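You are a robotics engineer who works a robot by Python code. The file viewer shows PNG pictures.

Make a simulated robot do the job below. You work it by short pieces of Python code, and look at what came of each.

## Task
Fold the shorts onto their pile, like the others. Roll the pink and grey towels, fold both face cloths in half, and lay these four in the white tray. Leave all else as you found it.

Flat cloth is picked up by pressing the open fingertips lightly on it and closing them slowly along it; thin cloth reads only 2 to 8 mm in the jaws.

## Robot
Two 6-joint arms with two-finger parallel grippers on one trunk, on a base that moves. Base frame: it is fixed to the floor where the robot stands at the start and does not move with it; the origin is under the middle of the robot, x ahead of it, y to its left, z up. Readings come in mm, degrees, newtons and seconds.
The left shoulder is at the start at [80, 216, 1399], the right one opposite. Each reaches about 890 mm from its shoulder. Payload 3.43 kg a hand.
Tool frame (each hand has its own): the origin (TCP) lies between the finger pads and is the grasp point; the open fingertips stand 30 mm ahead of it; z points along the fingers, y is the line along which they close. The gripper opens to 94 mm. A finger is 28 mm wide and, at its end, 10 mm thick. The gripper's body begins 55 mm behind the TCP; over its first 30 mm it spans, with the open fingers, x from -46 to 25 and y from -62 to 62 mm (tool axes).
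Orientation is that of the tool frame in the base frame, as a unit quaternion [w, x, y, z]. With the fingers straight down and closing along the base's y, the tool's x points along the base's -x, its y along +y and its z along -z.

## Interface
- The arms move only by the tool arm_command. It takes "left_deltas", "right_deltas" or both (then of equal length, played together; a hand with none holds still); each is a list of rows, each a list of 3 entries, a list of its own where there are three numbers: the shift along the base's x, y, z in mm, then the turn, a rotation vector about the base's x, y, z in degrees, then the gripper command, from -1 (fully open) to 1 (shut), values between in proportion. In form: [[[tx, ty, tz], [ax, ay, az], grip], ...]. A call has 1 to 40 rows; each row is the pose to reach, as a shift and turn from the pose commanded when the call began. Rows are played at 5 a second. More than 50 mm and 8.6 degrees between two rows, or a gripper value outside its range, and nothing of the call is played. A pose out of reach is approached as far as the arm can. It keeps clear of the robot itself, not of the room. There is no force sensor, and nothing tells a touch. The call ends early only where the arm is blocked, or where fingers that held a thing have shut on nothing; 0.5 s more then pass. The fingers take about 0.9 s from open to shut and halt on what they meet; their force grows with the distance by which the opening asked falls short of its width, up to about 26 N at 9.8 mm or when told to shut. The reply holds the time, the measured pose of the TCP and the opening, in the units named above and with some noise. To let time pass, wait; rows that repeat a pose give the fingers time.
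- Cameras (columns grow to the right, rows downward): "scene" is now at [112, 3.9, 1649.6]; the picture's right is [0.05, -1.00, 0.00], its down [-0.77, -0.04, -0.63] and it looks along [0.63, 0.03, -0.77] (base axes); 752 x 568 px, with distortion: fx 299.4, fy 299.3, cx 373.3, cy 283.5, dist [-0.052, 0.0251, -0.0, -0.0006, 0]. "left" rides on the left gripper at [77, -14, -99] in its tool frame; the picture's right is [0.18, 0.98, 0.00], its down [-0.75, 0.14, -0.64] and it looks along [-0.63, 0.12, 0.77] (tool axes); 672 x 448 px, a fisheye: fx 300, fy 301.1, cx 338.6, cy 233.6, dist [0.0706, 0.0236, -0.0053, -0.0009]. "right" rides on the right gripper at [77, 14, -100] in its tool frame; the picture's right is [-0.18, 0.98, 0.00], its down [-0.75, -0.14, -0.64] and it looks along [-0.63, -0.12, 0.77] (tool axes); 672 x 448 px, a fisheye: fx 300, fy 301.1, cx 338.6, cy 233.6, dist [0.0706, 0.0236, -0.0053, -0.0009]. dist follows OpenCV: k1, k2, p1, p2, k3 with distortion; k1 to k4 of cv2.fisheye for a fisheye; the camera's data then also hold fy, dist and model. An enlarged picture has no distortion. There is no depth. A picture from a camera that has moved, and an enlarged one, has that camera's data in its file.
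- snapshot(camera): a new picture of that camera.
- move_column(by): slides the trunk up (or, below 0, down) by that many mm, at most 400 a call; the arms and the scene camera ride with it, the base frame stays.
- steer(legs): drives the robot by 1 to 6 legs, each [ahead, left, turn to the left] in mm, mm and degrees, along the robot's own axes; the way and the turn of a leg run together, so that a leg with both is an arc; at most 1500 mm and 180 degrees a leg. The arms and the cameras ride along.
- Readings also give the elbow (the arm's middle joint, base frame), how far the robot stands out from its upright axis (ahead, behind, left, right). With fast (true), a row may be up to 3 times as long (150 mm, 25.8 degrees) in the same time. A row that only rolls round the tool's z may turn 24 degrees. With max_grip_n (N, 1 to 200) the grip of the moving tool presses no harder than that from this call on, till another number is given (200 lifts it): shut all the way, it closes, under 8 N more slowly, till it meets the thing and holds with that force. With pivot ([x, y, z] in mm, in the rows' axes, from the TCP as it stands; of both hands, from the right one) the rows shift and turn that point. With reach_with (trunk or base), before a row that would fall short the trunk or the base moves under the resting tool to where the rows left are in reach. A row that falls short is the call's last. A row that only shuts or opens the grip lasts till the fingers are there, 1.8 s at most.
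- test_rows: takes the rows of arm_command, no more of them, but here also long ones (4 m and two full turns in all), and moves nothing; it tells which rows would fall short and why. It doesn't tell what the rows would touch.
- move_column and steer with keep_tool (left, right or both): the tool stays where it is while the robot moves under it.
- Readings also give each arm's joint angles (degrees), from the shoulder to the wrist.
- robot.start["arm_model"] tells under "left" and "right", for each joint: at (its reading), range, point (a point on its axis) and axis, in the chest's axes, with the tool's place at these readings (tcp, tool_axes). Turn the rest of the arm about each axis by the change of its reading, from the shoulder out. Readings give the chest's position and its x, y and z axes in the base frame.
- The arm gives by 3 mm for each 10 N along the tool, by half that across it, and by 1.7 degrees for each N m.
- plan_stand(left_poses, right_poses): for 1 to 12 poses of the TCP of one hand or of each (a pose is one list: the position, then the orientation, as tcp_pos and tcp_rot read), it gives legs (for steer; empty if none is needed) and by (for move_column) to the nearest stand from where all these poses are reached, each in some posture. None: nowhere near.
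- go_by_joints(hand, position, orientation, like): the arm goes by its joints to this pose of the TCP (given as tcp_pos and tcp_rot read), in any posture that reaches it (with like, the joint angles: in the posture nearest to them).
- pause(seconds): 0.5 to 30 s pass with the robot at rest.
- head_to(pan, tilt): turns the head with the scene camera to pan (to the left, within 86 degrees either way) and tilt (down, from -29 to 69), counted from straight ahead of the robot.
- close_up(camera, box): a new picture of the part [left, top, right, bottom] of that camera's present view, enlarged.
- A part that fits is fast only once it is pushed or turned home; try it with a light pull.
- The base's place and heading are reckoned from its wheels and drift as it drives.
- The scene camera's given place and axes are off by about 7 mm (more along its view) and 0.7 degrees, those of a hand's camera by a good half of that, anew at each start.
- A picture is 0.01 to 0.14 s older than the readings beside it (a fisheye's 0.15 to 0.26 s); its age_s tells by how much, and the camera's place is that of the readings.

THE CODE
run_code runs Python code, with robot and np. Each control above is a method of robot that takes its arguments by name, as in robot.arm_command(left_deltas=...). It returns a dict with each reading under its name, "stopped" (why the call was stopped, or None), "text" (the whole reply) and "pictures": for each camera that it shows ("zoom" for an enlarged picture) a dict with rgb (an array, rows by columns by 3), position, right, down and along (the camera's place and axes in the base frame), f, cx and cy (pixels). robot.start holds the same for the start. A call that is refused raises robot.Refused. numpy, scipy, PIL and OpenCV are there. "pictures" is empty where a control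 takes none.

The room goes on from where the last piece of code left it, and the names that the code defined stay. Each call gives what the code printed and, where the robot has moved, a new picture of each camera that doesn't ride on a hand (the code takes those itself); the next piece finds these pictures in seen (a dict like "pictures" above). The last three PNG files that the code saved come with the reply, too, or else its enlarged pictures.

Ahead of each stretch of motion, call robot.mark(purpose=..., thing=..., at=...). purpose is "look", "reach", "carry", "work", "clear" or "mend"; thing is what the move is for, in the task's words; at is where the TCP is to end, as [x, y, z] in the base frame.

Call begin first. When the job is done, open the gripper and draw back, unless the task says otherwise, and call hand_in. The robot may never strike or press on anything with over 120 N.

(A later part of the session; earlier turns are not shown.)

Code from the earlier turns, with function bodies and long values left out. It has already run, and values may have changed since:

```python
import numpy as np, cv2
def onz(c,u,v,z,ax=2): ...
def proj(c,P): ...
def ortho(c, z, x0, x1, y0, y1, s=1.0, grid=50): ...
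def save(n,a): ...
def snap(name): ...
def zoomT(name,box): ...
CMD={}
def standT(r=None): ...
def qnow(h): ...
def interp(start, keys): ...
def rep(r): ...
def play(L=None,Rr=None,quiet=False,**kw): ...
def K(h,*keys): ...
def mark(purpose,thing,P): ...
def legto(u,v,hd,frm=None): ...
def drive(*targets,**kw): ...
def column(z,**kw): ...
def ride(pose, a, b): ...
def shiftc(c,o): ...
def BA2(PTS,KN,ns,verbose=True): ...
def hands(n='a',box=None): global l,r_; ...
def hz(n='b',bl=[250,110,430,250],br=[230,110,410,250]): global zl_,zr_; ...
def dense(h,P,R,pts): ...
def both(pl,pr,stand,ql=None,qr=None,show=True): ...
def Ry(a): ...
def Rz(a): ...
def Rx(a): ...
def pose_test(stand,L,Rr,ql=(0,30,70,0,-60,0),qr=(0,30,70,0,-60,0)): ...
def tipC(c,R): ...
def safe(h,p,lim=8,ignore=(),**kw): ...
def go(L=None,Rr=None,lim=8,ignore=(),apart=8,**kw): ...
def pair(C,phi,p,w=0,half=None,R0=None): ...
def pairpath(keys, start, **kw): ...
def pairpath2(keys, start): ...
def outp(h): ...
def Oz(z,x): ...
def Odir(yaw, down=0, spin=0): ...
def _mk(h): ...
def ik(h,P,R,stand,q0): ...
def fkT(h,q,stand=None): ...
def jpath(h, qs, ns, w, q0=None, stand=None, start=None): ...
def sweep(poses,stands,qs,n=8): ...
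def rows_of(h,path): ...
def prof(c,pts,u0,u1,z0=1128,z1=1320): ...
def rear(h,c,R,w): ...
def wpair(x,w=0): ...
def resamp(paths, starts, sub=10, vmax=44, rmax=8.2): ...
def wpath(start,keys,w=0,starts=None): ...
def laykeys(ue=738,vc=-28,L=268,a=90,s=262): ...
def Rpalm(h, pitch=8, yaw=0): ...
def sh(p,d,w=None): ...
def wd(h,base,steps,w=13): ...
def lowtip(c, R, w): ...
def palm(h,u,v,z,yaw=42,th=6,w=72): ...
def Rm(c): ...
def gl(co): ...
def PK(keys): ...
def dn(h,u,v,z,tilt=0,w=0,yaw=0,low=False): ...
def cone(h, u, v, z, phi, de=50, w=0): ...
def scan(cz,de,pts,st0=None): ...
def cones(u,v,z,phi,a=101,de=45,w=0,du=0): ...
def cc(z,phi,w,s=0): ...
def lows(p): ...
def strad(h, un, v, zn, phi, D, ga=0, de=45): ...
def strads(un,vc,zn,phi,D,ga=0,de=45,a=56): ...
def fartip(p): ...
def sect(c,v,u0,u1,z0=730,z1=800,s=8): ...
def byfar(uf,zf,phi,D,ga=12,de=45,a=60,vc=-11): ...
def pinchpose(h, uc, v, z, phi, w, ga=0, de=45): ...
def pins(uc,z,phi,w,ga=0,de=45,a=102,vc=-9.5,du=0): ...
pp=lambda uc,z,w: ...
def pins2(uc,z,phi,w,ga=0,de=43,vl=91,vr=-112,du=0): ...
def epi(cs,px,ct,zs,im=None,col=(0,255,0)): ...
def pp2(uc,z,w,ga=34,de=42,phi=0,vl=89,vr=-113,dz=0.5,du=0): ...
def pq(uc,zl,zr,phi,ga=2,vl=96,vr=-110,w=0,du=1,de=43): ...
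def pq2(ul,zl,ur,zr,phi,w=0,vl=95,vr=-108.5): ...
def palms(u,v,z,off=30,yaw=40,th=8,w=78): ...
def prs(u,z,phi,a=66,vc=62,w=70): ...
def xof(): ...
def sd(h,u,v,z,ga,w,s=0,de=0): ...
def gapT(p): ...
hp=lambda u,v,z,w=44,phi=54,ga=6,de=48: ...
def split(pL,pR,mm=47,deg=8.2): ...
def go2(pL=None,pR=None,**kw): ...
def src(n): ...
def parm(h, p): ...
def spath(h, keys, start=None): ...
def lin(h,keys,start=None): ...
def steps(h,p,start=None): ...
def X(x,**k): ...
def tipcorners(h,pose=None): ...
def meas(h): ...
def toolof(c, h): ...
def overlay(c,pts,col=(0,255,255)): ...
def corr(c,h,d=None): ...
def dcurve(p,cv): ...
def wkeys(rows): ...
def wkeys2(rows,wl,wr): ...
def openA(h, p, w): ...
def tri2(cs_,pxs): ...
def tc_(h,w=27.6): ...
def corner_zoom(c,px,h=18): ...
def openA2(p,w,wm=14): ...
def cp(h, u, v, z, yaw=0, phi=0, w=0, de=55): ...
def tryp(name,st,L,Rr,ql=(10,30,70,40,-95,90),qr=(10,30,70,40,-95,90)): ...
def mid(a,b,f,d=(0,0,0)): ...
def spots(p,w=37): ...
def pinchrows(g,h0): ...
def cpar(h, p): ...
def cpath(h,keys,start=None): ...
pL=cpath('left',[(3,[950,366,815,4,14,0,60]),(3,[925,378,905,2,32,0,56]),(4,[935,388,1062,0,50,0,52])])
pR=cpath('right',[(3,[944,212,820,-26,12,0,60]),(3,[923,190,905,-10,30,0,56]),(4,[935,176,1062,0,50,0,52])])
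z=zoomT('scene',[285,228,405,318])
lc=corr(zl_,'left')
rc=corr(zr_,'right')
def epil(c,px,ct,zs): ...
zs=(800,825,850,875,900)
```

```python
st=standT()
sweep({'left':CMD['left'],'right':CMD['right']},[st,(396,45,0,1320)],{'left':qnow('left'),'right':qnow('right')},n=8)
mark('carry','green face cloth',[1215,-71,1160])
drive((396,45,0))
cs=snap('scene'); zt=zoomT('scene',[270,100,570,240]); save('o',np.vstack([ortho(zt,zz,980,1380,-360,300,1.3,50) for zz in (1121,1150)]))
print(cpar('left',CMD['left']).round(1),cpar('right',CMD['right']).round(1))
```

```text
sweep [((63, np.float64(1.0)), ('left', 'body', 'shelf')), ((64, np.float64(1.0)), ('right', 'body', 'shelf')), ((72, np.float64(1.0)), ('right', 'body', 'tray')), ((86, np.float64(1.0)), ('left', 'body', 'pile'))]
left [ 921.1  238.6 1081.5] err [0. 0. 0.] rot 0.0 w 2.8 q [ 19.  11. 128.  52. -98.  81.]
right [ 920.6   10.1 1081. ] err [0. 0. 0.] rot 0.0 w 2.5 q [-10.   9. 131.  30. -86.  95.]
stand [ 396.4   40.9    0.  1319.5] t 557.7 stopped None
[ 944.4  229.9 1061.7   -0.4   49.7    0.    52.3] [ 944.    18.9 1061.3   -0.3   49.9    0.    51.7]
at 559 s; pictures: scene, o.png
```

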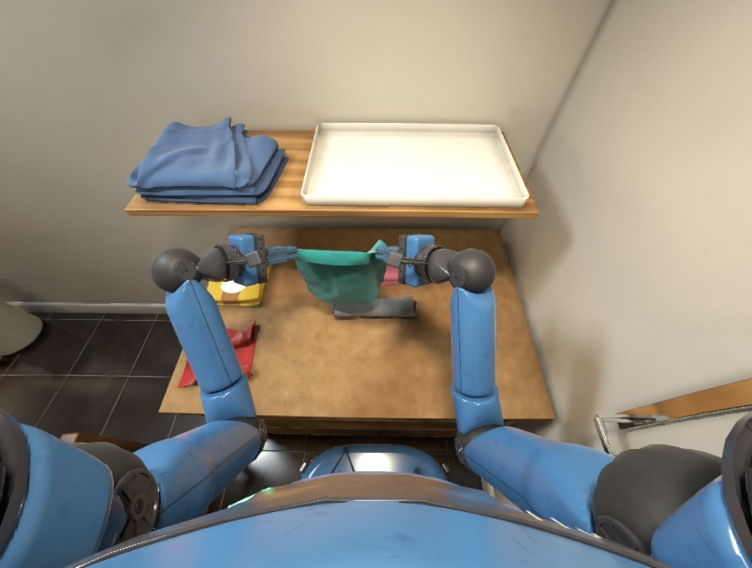

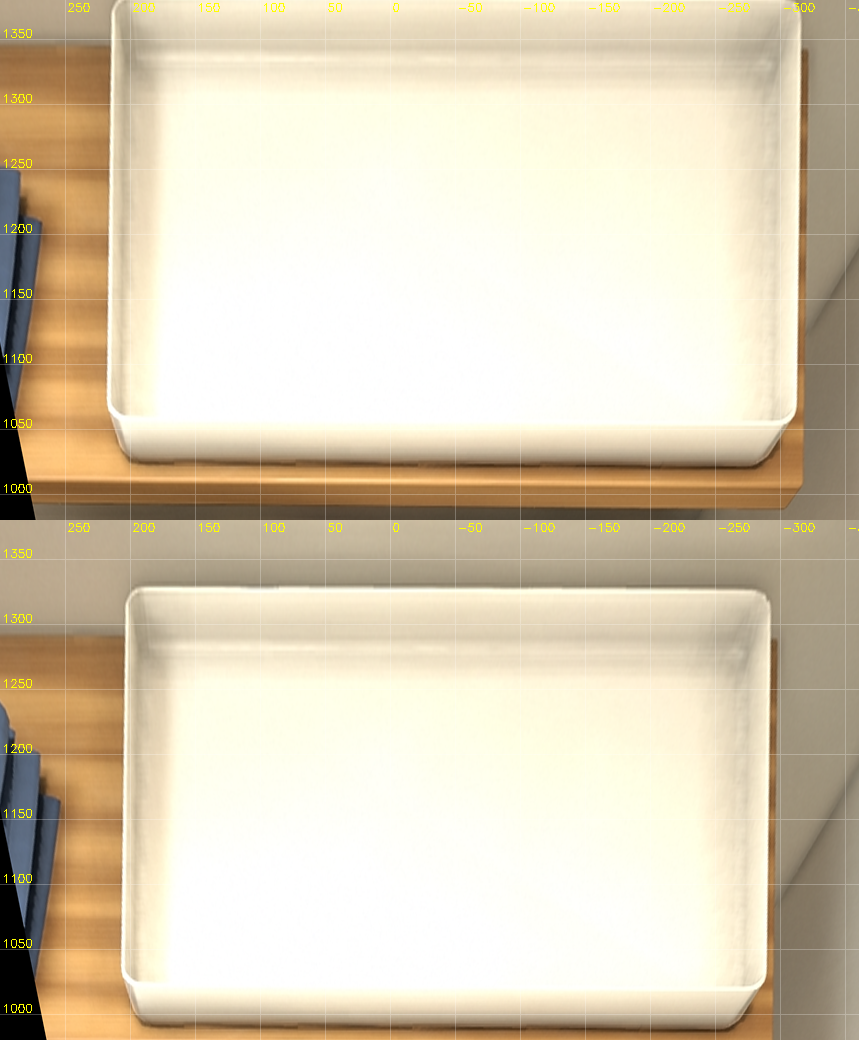

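```python
def cpair(keys,w=0):
    # keys: (n,u,vc,half,z,phi,de[,w])
    L=[(k[0],[k[1],k[2]+k[3],k[4],0,k[5],k[7] if len(k)>7 else w,k[6]]) for k in keys]
    R_=[(k[0],[k[1],k[2]-k[3],k[4],0,k[5],k[7] if len(k)>7 else w,k[6]]) for k in keys]
    return cpath('left',L),cpath('right',R_)
pL,pR=cpair([(3,958,70,105.5,1160,54,50),(3,990,40,105.5,1250,56,50),(3,1070,35,105.5,1295,54,50),(3,1160,35,105.5,1275,50,50),(4,1245,35,105.5,1235,46,50)])
go2(pL,pR,lim=8)
hands('a'); z=zoomT('scene',[280,70,470,212]); save('z',z['rgb'])
```

```text
left 16 rows step 39 2.0 short [] 
  q end [  2.  68.  56.  42. -82.  81.] min [   2.   14.   56.   42. -106.   81.] max [ 16.  68. 133.  51. -82. 103.] dq 8.0 
  near []
right 16 rows step 40 1.9 short [] 
  q end [  3.  68.  55.  43. -82.  80.] min [  -6.   12.   55.   34. -107.   80.] max [  5.  68. 134.  47. -82. 103.] dq 8.0 
  near []
  arms apart (171, 0)
left [1223.8  150.8 1256.8] err [0.6 0.5 0.7] rot 0.1 w 2.8 q [  2.  68.  56.  42. -82.  81.]
right [1223.2  -79.6 1256.2] err [-0.   0.7  0.1] rot 0.3 w 2.5 q [  3.  68.  56.  43. -82.  80.]
stand [ 396.4   42.9    0.  1319.5] t 565.0 stopped None
at 565 s; pictures: scene, a.png, z.png
```

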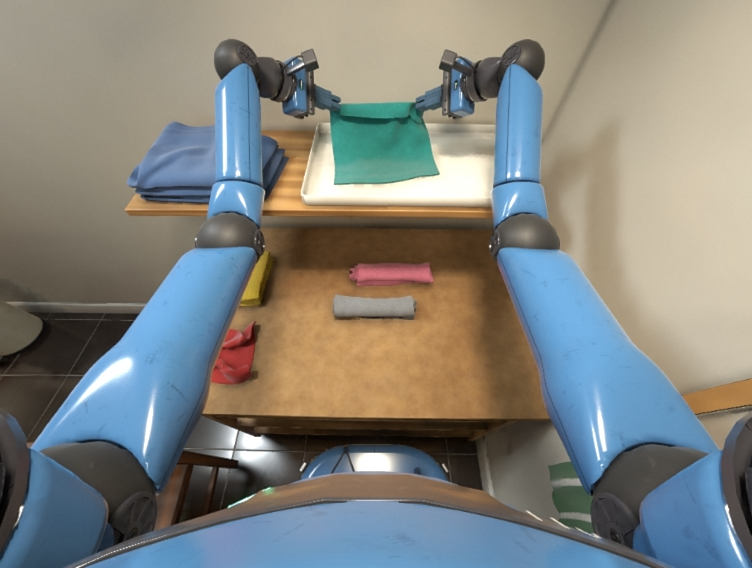

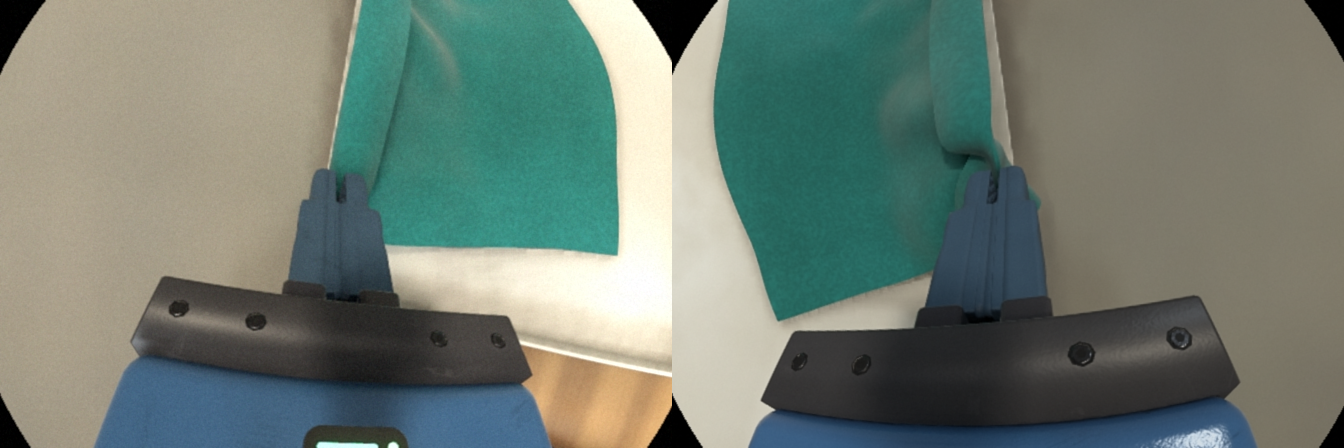

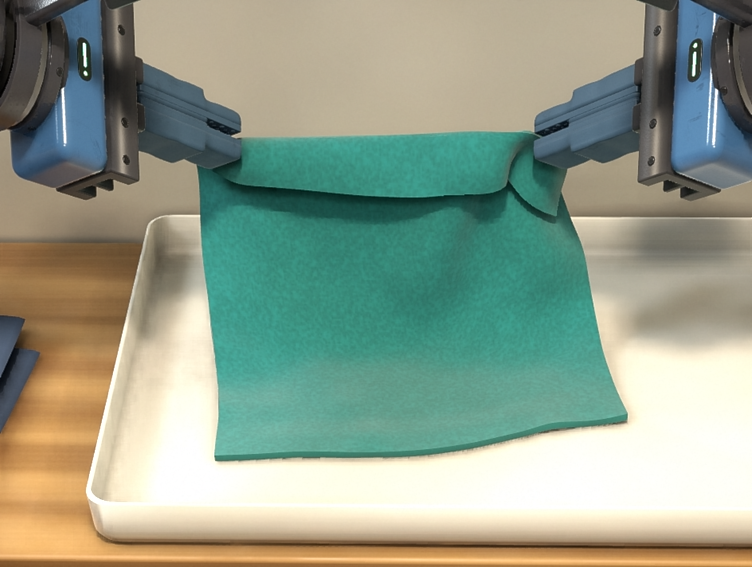

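```python
for px in [(216,458),(400,452),(540,428),(627,418)]: print(px,onz(z,*px,1123).round(1))
pL=cpath('left',[(3,[1284,141,1252,0,54,0,50]),(2,[1301,141,1264,0,58,0,50])])
pR=cpath('right',[(3,[1268,-69,1248,0,52,0,50]),(2,[1282,-69,1256,0,55,0,50])])
mark('work','green face cloth',pR[-1][0])
go2(pL,pR,lim=8)
z=zoomT('scene',[290,60,470,196]); save('z',z['rgb']); save('o',ortho(z,1123,1080,1360,-160,220,2,50)); hands('a')
```

```text
(216, 458) [1097.5  141.5 1123. ]
(400, 452) [1103.6   29.8 1123. ]
(540, 428) [1127.4  -57.5 1123. ]
(627, 418) [1137.7 -112.8 1123. ]
left 5 rows step 14 2.9 short [] 
  q end [  2.  76.  37.  47. -66.  65.] min [  2.  70.  37.  43. -78.  65.] max [  2.  76.  52.  47. -66.  77.] dq 4.0 
  near []
right 5 rows step 8 2.2 short [] 
  q end [  3.  72.  46.  45. -72.  70.] min [  3.  69.  46.  43. -80.  70.] max [  3.  72.  54.  45. -72.  78.] dq 2.0 
  near []
  arms apart (171, 2)
left [1275.2  151.7 1280. ] err [-0.   1.  -0.1] rot 0.3 w 2.8 q [  2.  76.  38.  47. -66.  65.]
right [1256.4  -78.4 1273.5] err [-0.8  0.4  0.1] rot 0.3 w 2.5 q [  3.  72.  46.  45. -72.  70.]
stand [ 396.5   43.     0.  1319.5] t 567.6 stopped None
at 568 s; pictures: scene, z.png, o.png, a.png
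```

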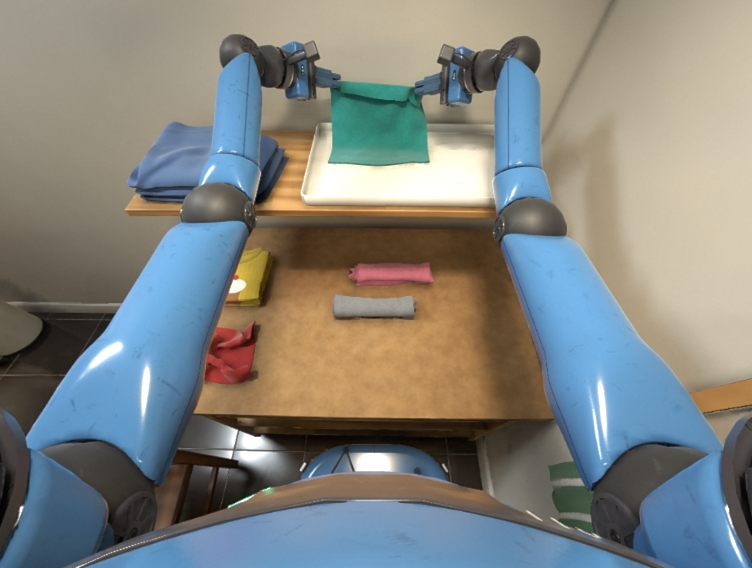

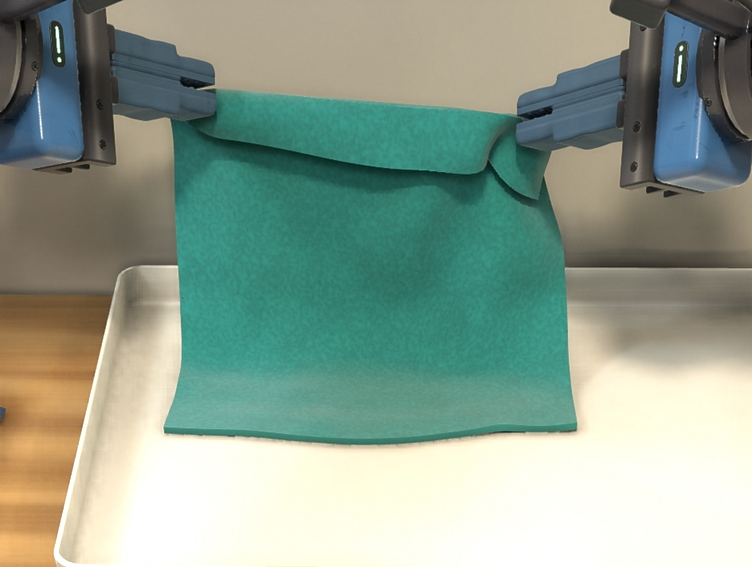

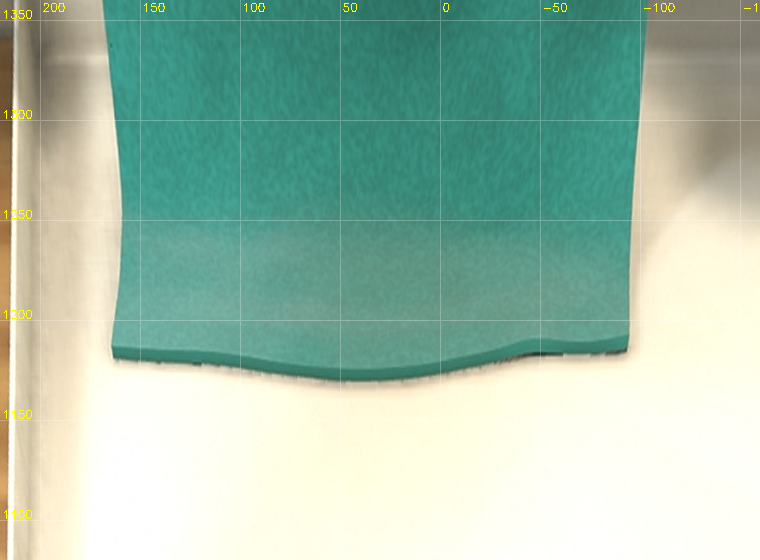

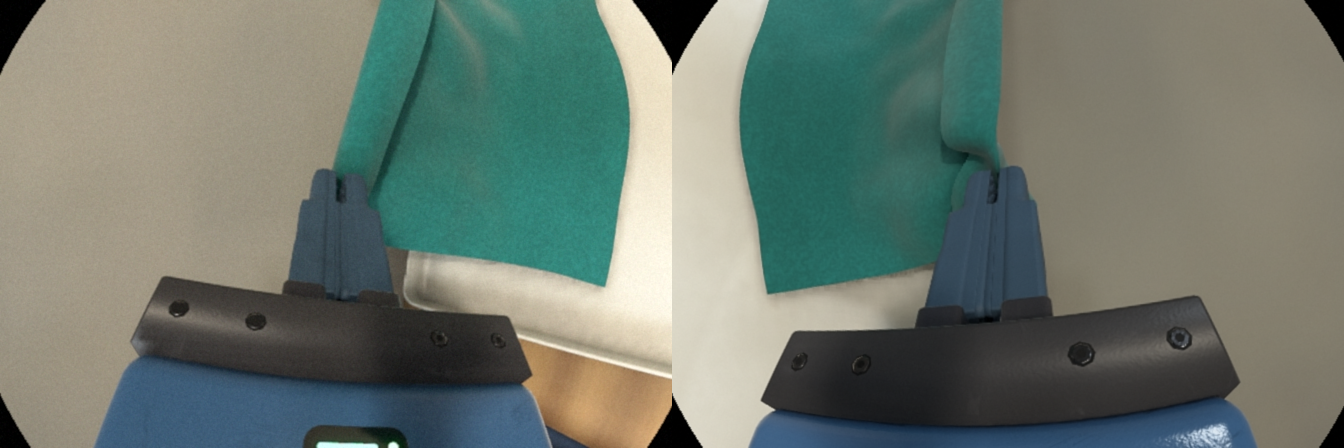

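```python
pL=cpath('left',[(2,[1303,141,1232,0,58,0,50]),(1,[1291,141,1217,0,53,0,51]),(2,[1258,141,1205,0,42,0,53]),(2,[1228,141,1181,0,30,0,55]),(2,[1211,141,1152,0,19,0,57])])
pR=cpath('right',[(2,[1297,-70,1218,0,56,0,50]),(1,[1294,-70,1204,0,53,0,51]),(2,[1270,-70,1194,0,44,0,53]),(2,[1246,-70,1175,0,33,0,55]),(2,[1231,-70,1152,0,24,0,57])])
print([lows(p) for p in (pL[-1],pR[-1])])
go2(pL,pR,lim=8)
z=zoomT('scene',[295,90,455,190]); save('z',z['rgb']); save('o',ortho(z,1127,1140,1360,-160,220,2,50)); hz('b',[200,40,520,330],[160,40,480,330])
```

```text
[array([1147.8, 1161.5, 1198.3, 1299.7]), array([1147.1, 1159.8, 1192. , 1294.7])]
left 9 rows step 17 6.1 short [] 
  q end [  0.  75.  36.  33. -92.  91.] min [  0.  70.  36.  33. -92.  62.] max [  2.  75.  48.  48. -64.  91.] dq 7.0 
  near [((32, 2), ('body', 'pile')), ((32, 8), ('body', 'tray'))]
right 9 rows step 24 5.6 short [] 
  q end [  1.  76.  33.  34. -87.  86.] min [  1.  71.  33.  34. -87.  63.] max [  3.  76.  43.  48. -66.  86.] dq 5.0 
  near [((25, 8), ('body', 'tray'))]
  arms apart (166, 8)
left [1200.3  148.4 1181.4] err [-0.5  1.4 -0.2] rot 0.4 w 2.8 q [  0.  74.  38.  33. -92.  92.]
right [1217.4  -75.6 1181.5] err [-0.9  0.4  0.9] rot 0.2 w 2.5 q [  1.  76.  34.  34. -87.  87.]
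stand [ 396.4   43.1    0.  1319.5] t 570.1 stopped None
at 570 s; pictures: scene, z.png, o.png, b.png
```

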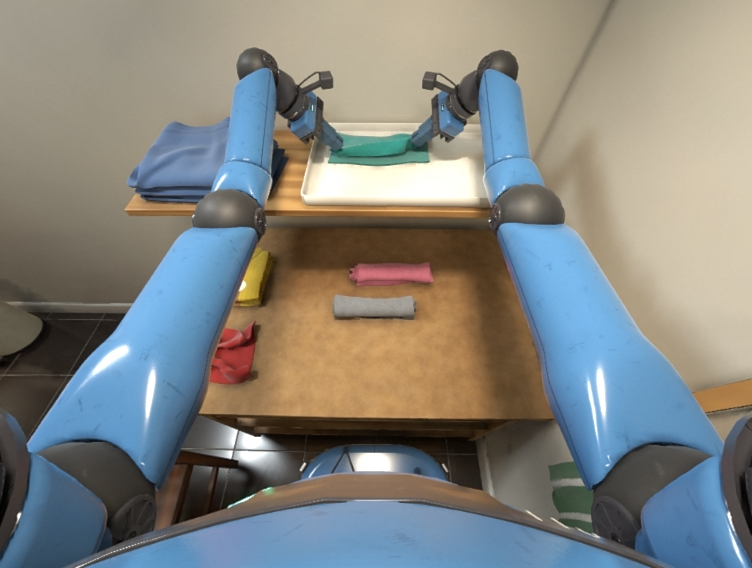

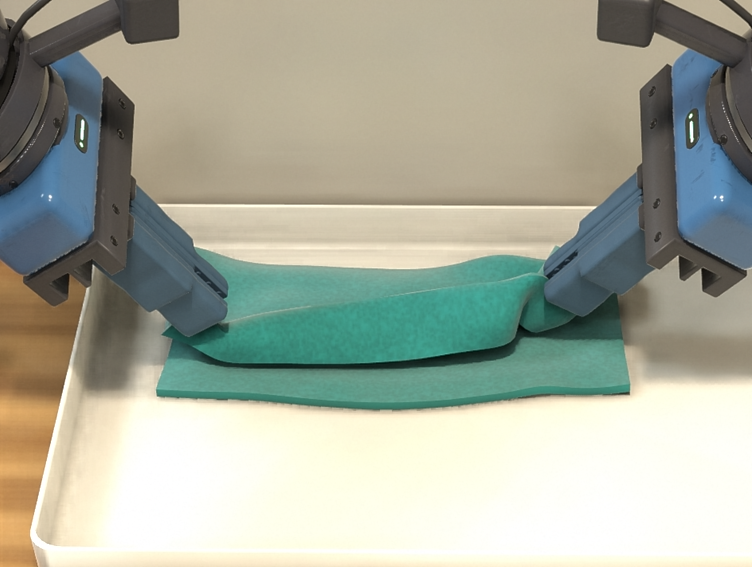

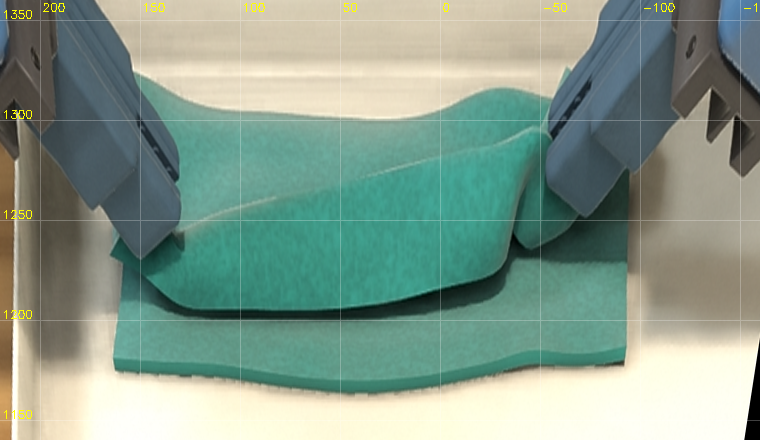

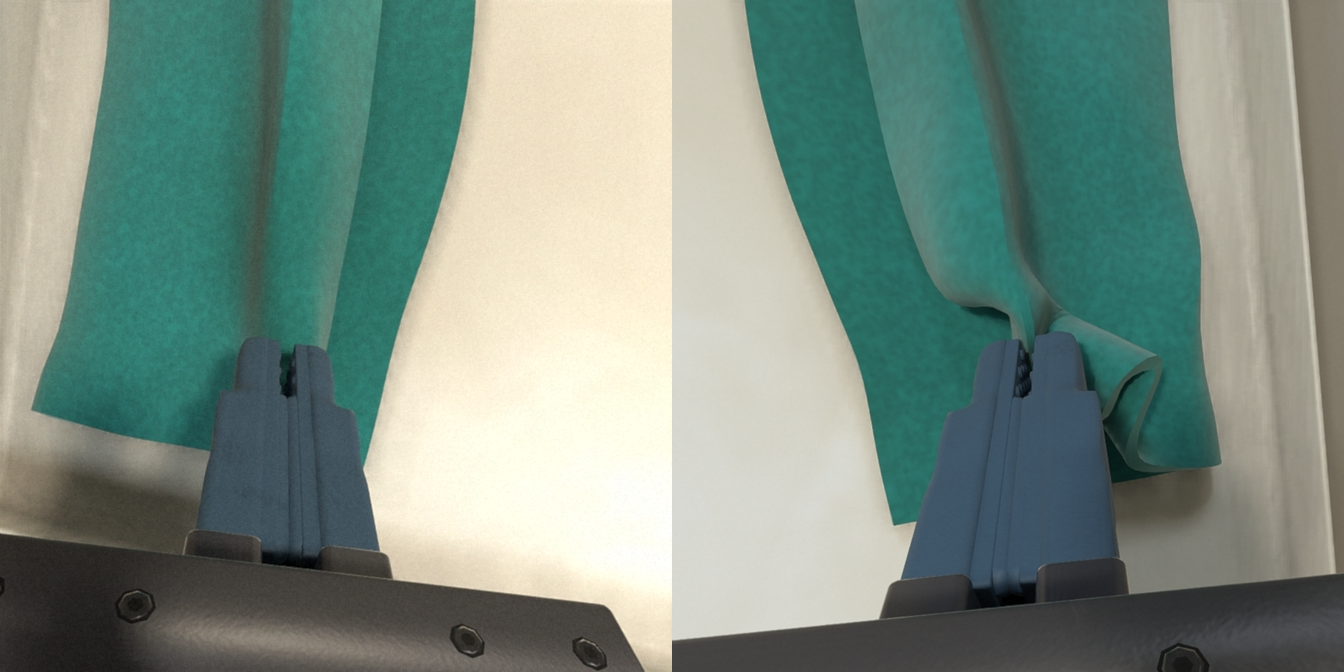

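```python
lc=corr(zl_,'left'); rc=corr(zr_,'right')
print('lower right',tri2([z,rc],[(629,387),(221,524)]))
print('fold left',tri2([z,lc],[(196,248),(32,410)]))
print('lower left',onz(z,157,391,1124).round(1))
zz=zoomT('scene',[395,128,440,168]); z2=zoomT('scene',[320,130,365,170]); save('z',np.hstack([z2['rgb'],zz['rgb']]))
```

```text
lower right (array([1184. ,  -93.9, 1127.2]), [np.float64(1.6), np.float64(1.6)])
fold left (array([1313.6,  154.2, 1131.8]), [np.float64(3.2), np.float64(3.2)])
lower left [1183.9  163.6 1124. ]
at 570 s; pictures: z.png
```

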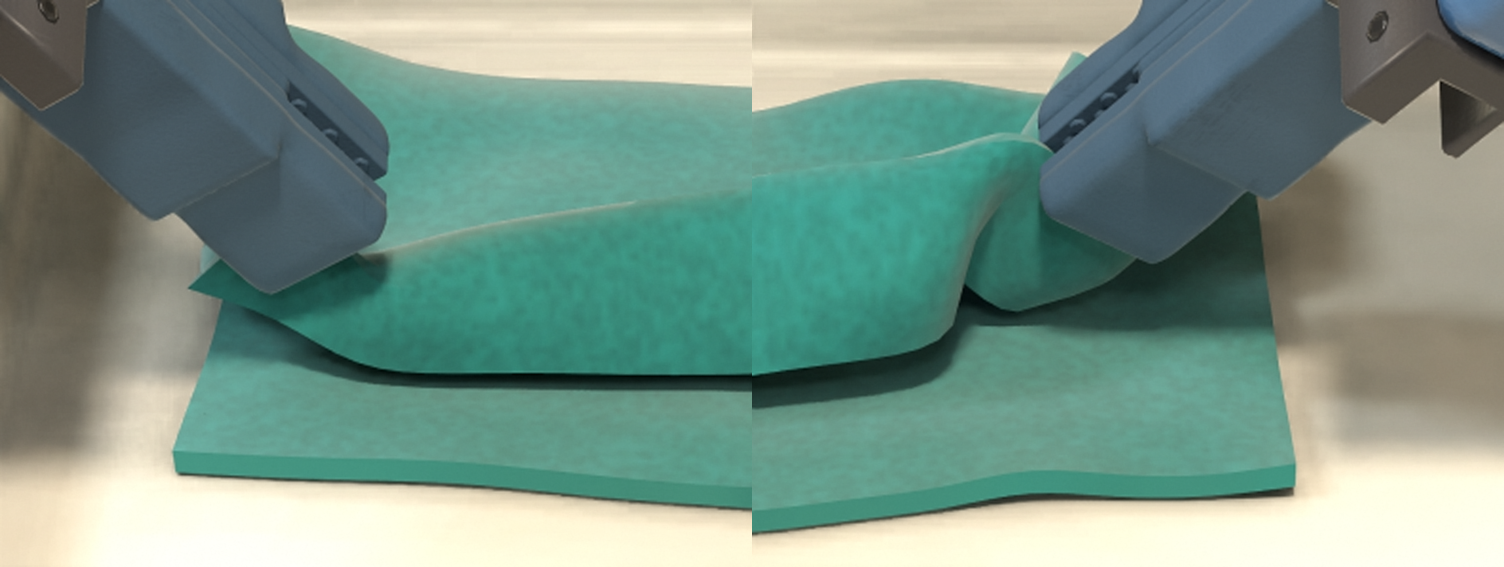

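```python
pL=cpath('left',[(1,[1198,141,1152,0,16,0,57]),(2,[1200,141,1135,0,14,0,57]),(1,[1196,141,1135,0,14,12,57]),(1,[1193,141,1136,0,14,20,57]),(2,[1190,144,1158,0,16,24,57]),(2,[1180,150,1200,0,24,30,57])])
pR=cpath('right',[(1,[1215,-72,1153,-7,21,0,57]),(2,[1217,-74,1135,-18,17,0,57]),(1,[1209,-72,1136,-18,17,18,57]),(1,[1199,-69,1139,-18,17,36,57]),(2,[1190,-70,1160,-16,18,40,57]),(2,[1180,-80,1202,-8,24,40,57])])
print([lows(p)[0] for p in pL],[lows(p)[0] for p in pR])
go2(pL[:5],pR[:5],lim=2)
mark('clear','green face cloth',pR[-1][0])
go2(pL[5:],pR[5:],lim=2)
z=zoomT('scene',[305,105,455,190]); save('z',z['rgb']); save('o',ortho(z,1129,1140,1360,-160,220,2,50)); hands('a')
```

```text
[np.float64(1148.3), np.float64(1140.0), np.float64(1131.6), np.float64(1130.2), np.float64(1130.2), np.float64(1137.6), np.float64(1151.0), np.float64(1167.6), np.float64(1189.0)] [np.float64(1148.5), np.float64(1139.9), np.float64(1131.2), np.float64(1129.5), np.float64(1129.9), np.float64(1137.4), np.float64(1149.8), np.float64(1166.7), np.float64(1188.9)]
left 5 rows step 11 3.0 short [] 
  q end [ -0.  74.  37.  33. -96.  94.] min [ -0.  74.  31.  33. -96.  92.] max [ -0.  76.  39.  33. -93.  94.] dq 5.0 
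  near [((22, 2), ('body', 'tray')), ((32, 2), ('body', 'pile'))]
right 5 rows step 15 7.6 short [] 
  q end [ -1.  64.  58.  26. -95. 112.] min [ -1.  64.  47.  26. -95.  98.] max [  1.  70.  58.  31. -91. 112.] dq 8.0 
  near [((17, 2), ('body', 'tray'))]
  arms apart (148, 4)
left [1185.8  147.9 1166.4] err [0.3 0.9 0.1] rot 0.2 w 19.8 q [  0.  74.  38.  33. -96.  94.]
right [1187.7  -70.9 1169.7] err [-0.8  0.9  0.8] rot 0.4 w 36.3 q [ -1.  64.  58.  26. -95. 113.]
stand [ 396.6   43.     0.  1319.5] t 571.8 stopped None
left 4 rows step 25 5.0 short [] 
  q end [   1.   68.   61.   34. -102.   97.] min [   0.   68.   40.   33. -102.   95.] max [  1.  73.  61.  34. -97.  97.] dq 9.0 
  near [((30, 0), ('body', 'tray')), ((34, 0), ('body', 'pile'))]
right 4 rows step 25 6.3 short [] 
  q end [   1.   65.   67.   31. -102.  104.] min [  -1.   64.   60.   26. -102.  104.] max [  1.  65.  67.  31. -97. 113.] dq 5.0 
  near [((29, 0), ('body', 'tray'))]
  arms apart (150, 0)
left [1166.7  156.2 1229.1] err [-0.6  0.2  0.5] rot 0.2 w 30.4 q [   1.   68.   61.   34. -103.   98.]
right [1165.1  -83.1 1231. ] err [-1.5  1.   0.4] rot 0.2 w 39.4 q [   1.   65.   67.   31. -103.  105.]
stand [ 396.4   43.     0.  1319.5] t 573.7 stopped None
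at 574 s; pictures: scene, z.png, o.png, a.png
```

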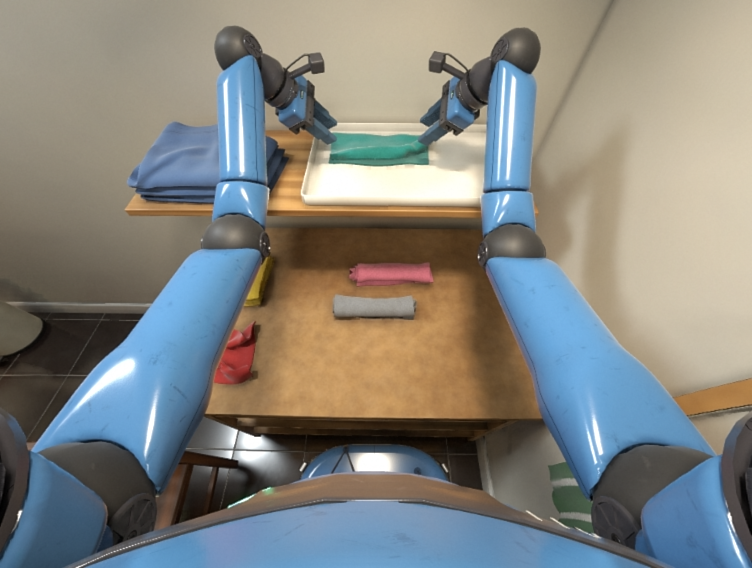

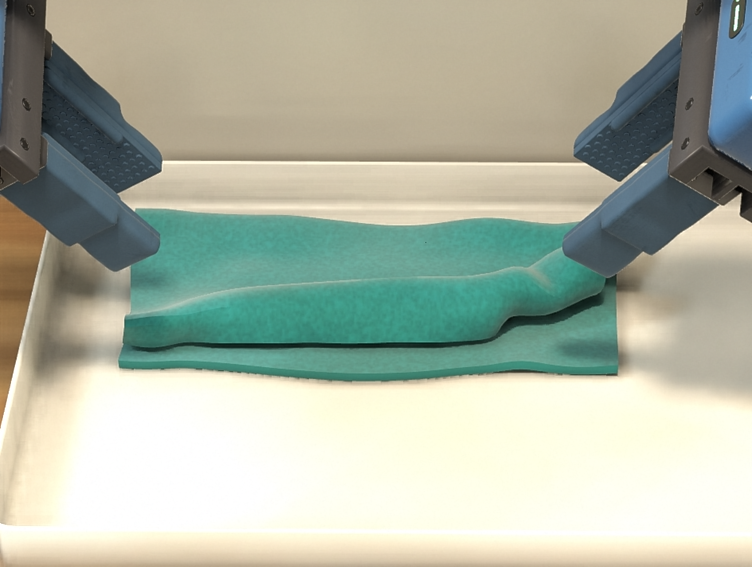

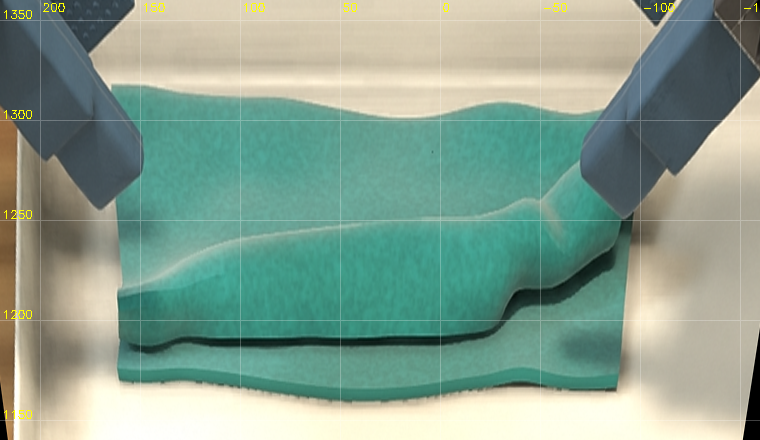

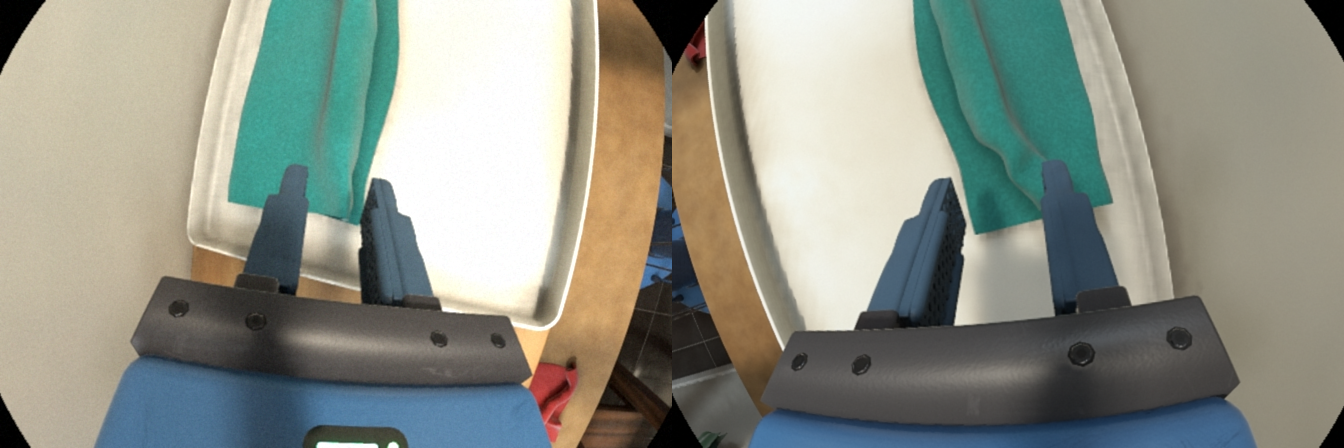

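```python
hz('b',[220,110,420,260],[240,110,460,275])
zz=zoomT('scene',[385,128,440,172]); z2=zoomT('scene',[320,130,375,174]); save('z',np.hstack([z2['rgb'],zz['rgb']]))
lc=corr(zl_,'left'); rc=corr(zr_,'right')
```

```text
at 574 s; pictures: b.png, z.png
```

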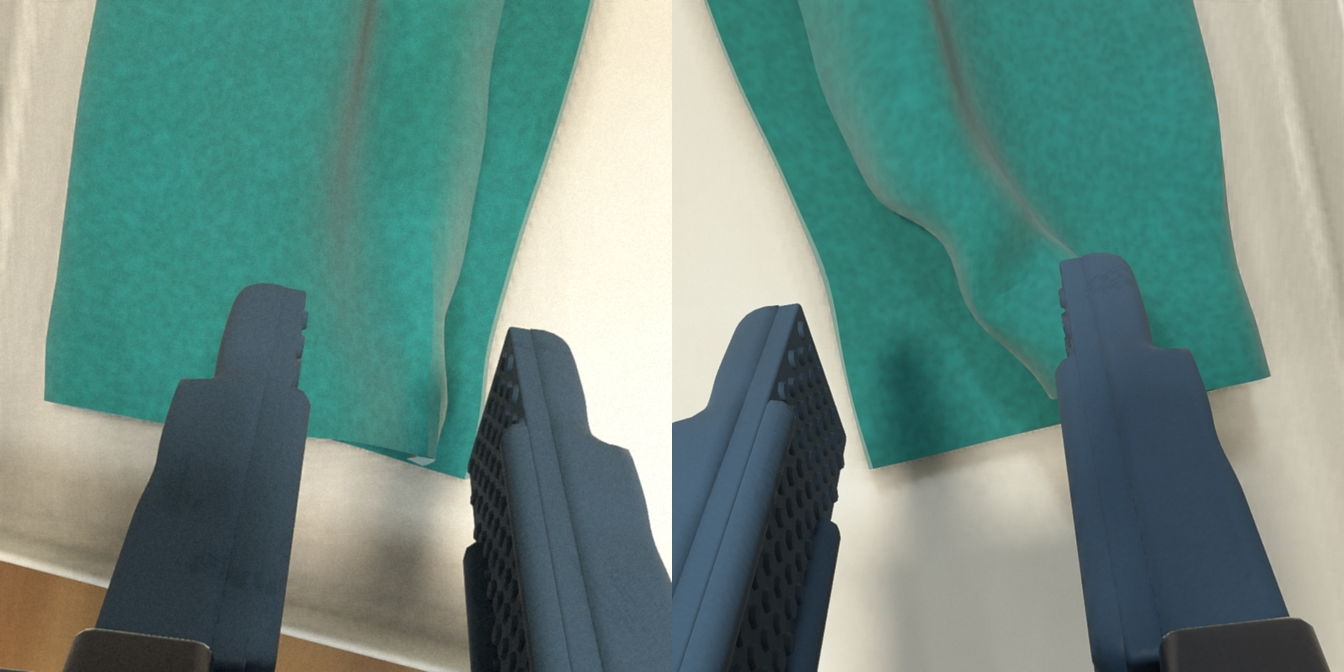

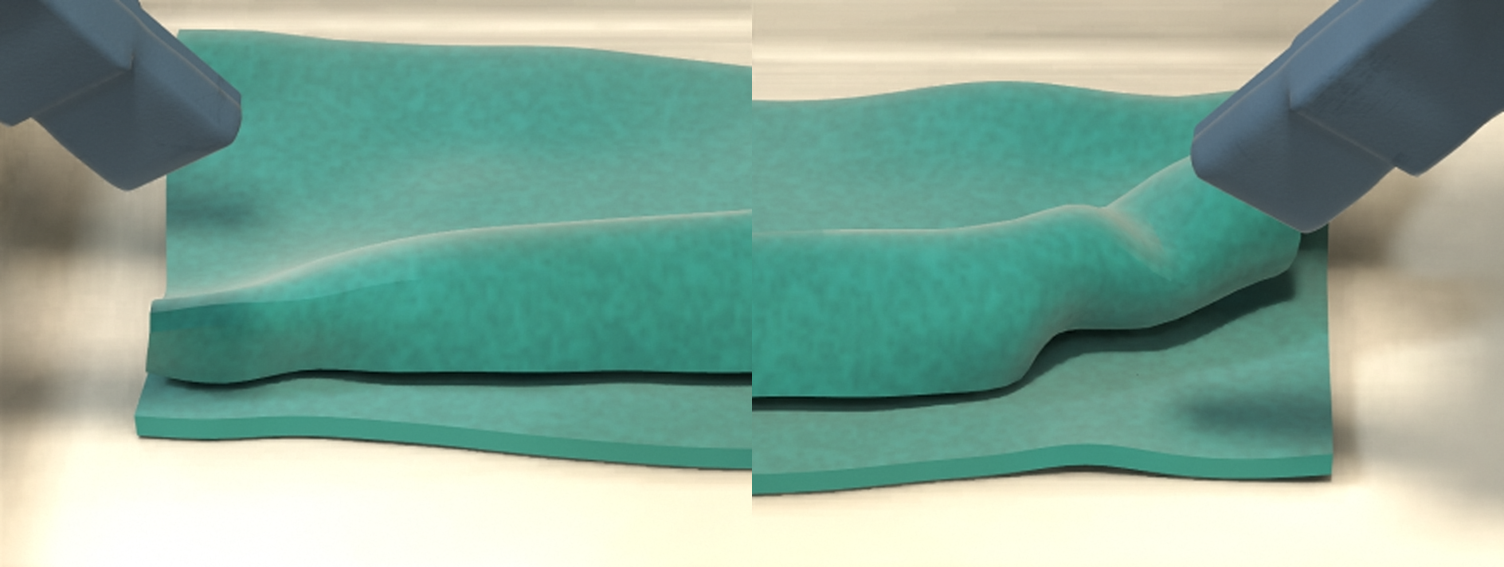

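```python
save('o',np.vstack([np.hstack([ortho(lc,1146,1150,1310,70,190,4,20),ortho(rc,1146,1150,1310,-110,10,4,20)])]))
# silhouette of the crest in the head camera: u at given heights
for nm,c,pxs in (('L',z2,[(152,300),(230,288),(320,258),(430,235),(600,220)]),('R',zz,[(20,231),(200,228),(320,205),(355,207),(400,178),(438,157)])):
    for px in pxs: print(nm,px,[onz(c,*px,h_).round().astype(int).tolist() for h_ in (1140,1150,1160)])
for nm,c,pxs in (('L',z2,[(230,383),(430,371),(700,372)]),('R',zz,[(20,396),(260,385),(310,333),(400,326),(535,268)])):
    for px in pxs: print('foot',nm,px,[onz(c,*px,h_).round().astype(int).tolist() for h_ in (1128,1135)])
```

```text
L (152, 300) [[1198, 159, 1140], [1182, 156, 1150], [1166, 153, 1160]]
L (230, 288) [[1202, 143, 1140], [1186, 141, 1150], [1170, 139, 1160]]
L (320, 258) [[1213, 126, 1140], [1196, 124, 1150], [1180, 122, 1160]]
L (430, 235) [[1221, 104, 1140], [1204, 103, 1150], [1188, 102, 1160]]
L (600, 220) [[1226, 70, 1140], [1210, 70, 1150], [1193, 69, 1160]]
R (20, 231) [[1232, 21, 1140], [1216, 21, 1150], [1199, 22, 1160]]
R (200, 228) [[1234, -16, 1140], [1217, -15, 1150], [1200, -13, 1160]]
R (320, 205) [[1242, -41, 1140], [1225, -39, 1150], [1208, -37, 1160]]
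R (355, 207) [[1241, -48, 1140], [1224, -46, 1150], [1207, -44, 1160]]
R (400, 178) [[1252, -58, 1140], [1235, -56, 1150], [1218, -53, 1160]]
R (438, 157) [[1260, -67, 1140], [1243, -64, 1150], [1225, -62, 1160]]
foot L (230, 383) [[1189, 144, 1128], [1178, 142, 1135]]
foot L (430, 371) [[1193, 104, 1128], [1182, 103, 1135]]
foot L (700, 372) [[1193, 50, 1128], [1182, 50, 1135]]
foot R (20, 396) [[1194, 21, 1128], [1183, 22, 1135]]
foot R (260, 385) [[1198, -27, 1128], [1187, -26, 1135]]
foot R (310, 333) [[1216, -39, 1128], [1205, -37, 1135]]
foot R (400, 326) [[1218, -57, 1128], [1207, -56, 1135]]
foot R (535, 268) [[1239, -87, 1128], [1228, -85, 1135]]
at 574 s; pictures: o.png
```

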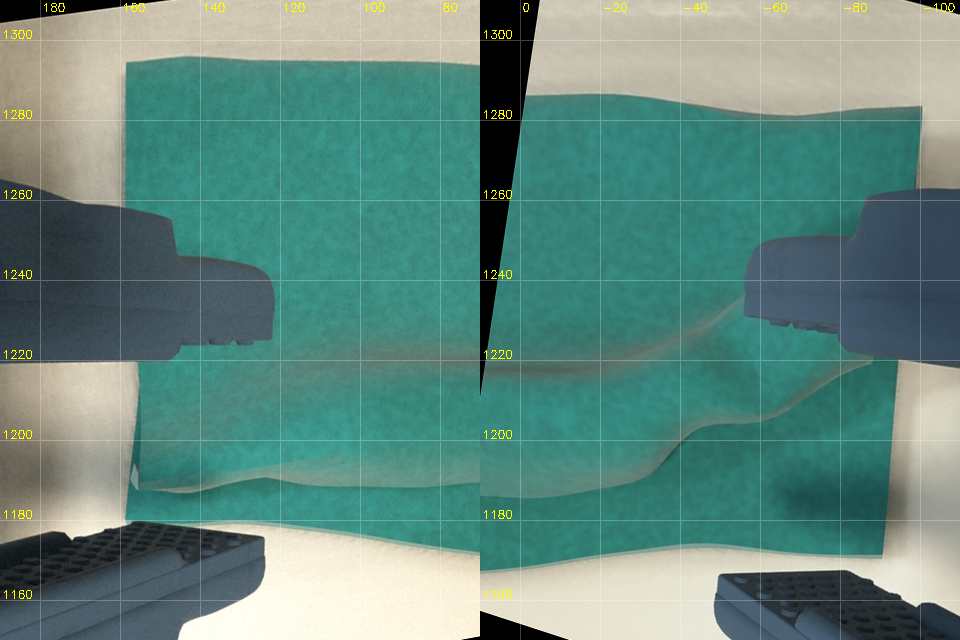

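```python
pL=cpath('left',[(3,[1176,75,1175,14,12,4,57]),(2,[1177,38,1140,18,2,0,57]),(2,[1177,38,1122.5,18,0,0,57])])
pR=cpath('right',[(7,[1170,-125,1200,-8,24,40,54])])
mark('mend','green face cloth',pL[-1][0])
go2(pL,pR,lim=0)
hz('b',[220,110,460,300],[200,60,480,300])
```

```text
left 7 rows step 29 6.8 short [] 
  q end [ -9.  75.  33.  29. -91. 122.] min [ -10.   68.   33.   27. -102.  106.] max [ -2.  75.  61.  31. -91. 123.] dq 9.0 
  near [((25, 6), ('body', 'tray'))]
right 7 rows step 7 0.4 short [] 
  q end [   7.   64.   69.   37. -104.  102.] min [   2.   64.   67.   32. -104.  102.] max [   7.   65.   69.   37. -103.  104.] dq 1.0 
  near []
  arms apart (112, 3)
left [1174.2   44.1 1158.8] err [-0.9  0.4  5. ] rot 0.4 w 0.0 q [ -9.  75.  34.  29. -92. 123.]
right [1154.8 -130.8 1229.4] err [-1.7 -0.   1.2] rot 0.2 w 39.4 q [   6.   64.   69.   36. -104.  102.]
stand [ 395.3   42.8    0.  1319.6] t 575.7 stopped None
at 576 s; pictures: scene, b.png
```

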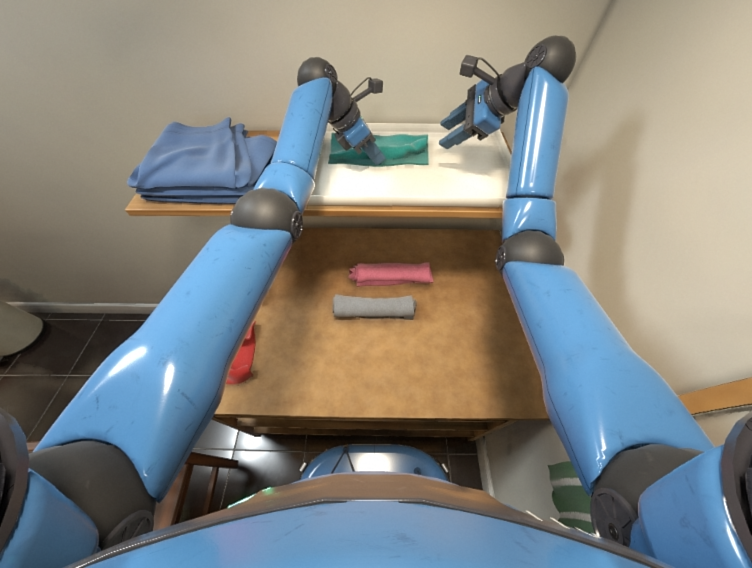

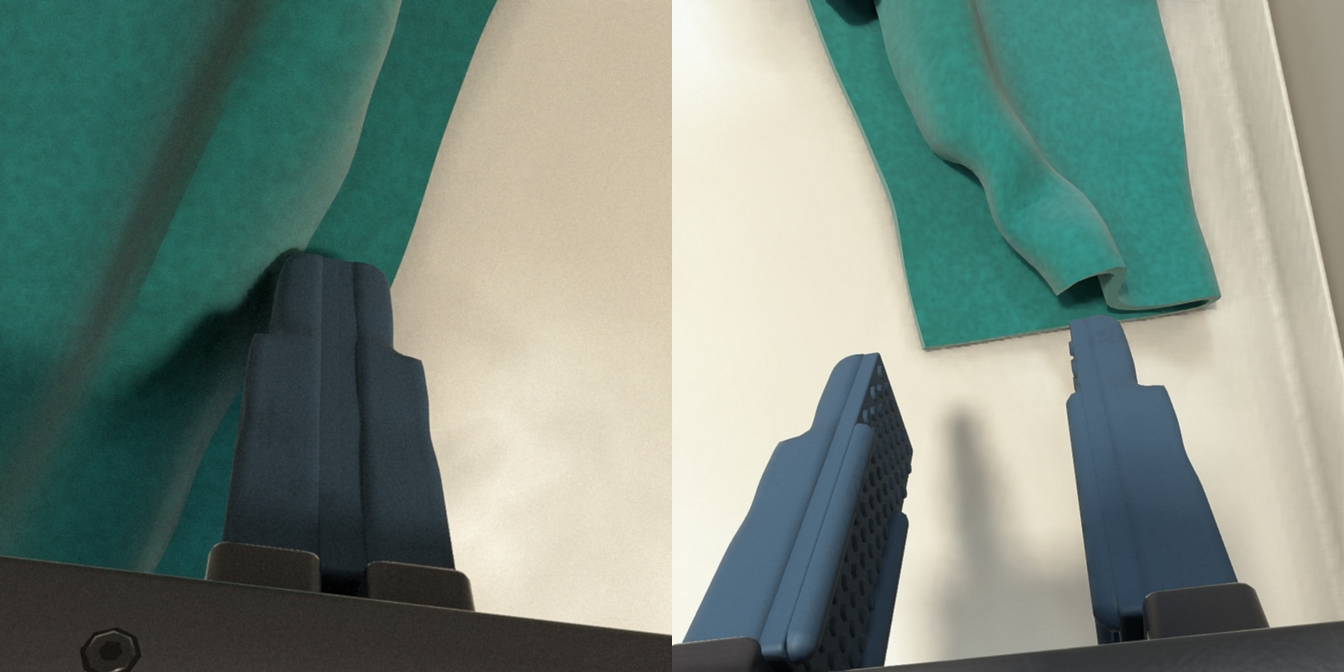

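```python
pL=cpath('left',[(1,[1177,38,1126.2,18,0,0,57]),(2,[1150,38,1126.2,15,2,0,56]),(5,[1070,38,1126.2,8,8,0,52])])
go2(pL,None,lim=0)
z=zoomT('scene',[295,115,455,215]); save('z',z['rgb']); save('o',ortho(z,1129,1020,1340,-160,220,2,50)); hands('a')
```

```text
left 8 rows step 18 2.4 short [] 
  q end [  -9.   51.   84.   36. -110.  125.] min [  -9.   51.   32.   29. -110.  122.] max [ -9.  76.  84.  36. -91. 125.] dq 11.0 
  near [((18, 5), ('body', 'tray'))]
  arms apart (128, 3)
left [1063.7   46.3 1158.8] err [-0.9  0.2  2.3] rot 0.3 w 0.0 q [  -9.   51.   84.   36. -110.  125.]
right [1154.6 -129.8 1229.4] err [-1.9  1.   1.2] rot 0.2 w 39.4 q [   6.   64.   69.   36. -104.  102.]
stand [ 395.8   43.2    0.  1319.5] t 577.8 stopped None
at 578 s; pictures: scene, z.png, o.png, a.png
```

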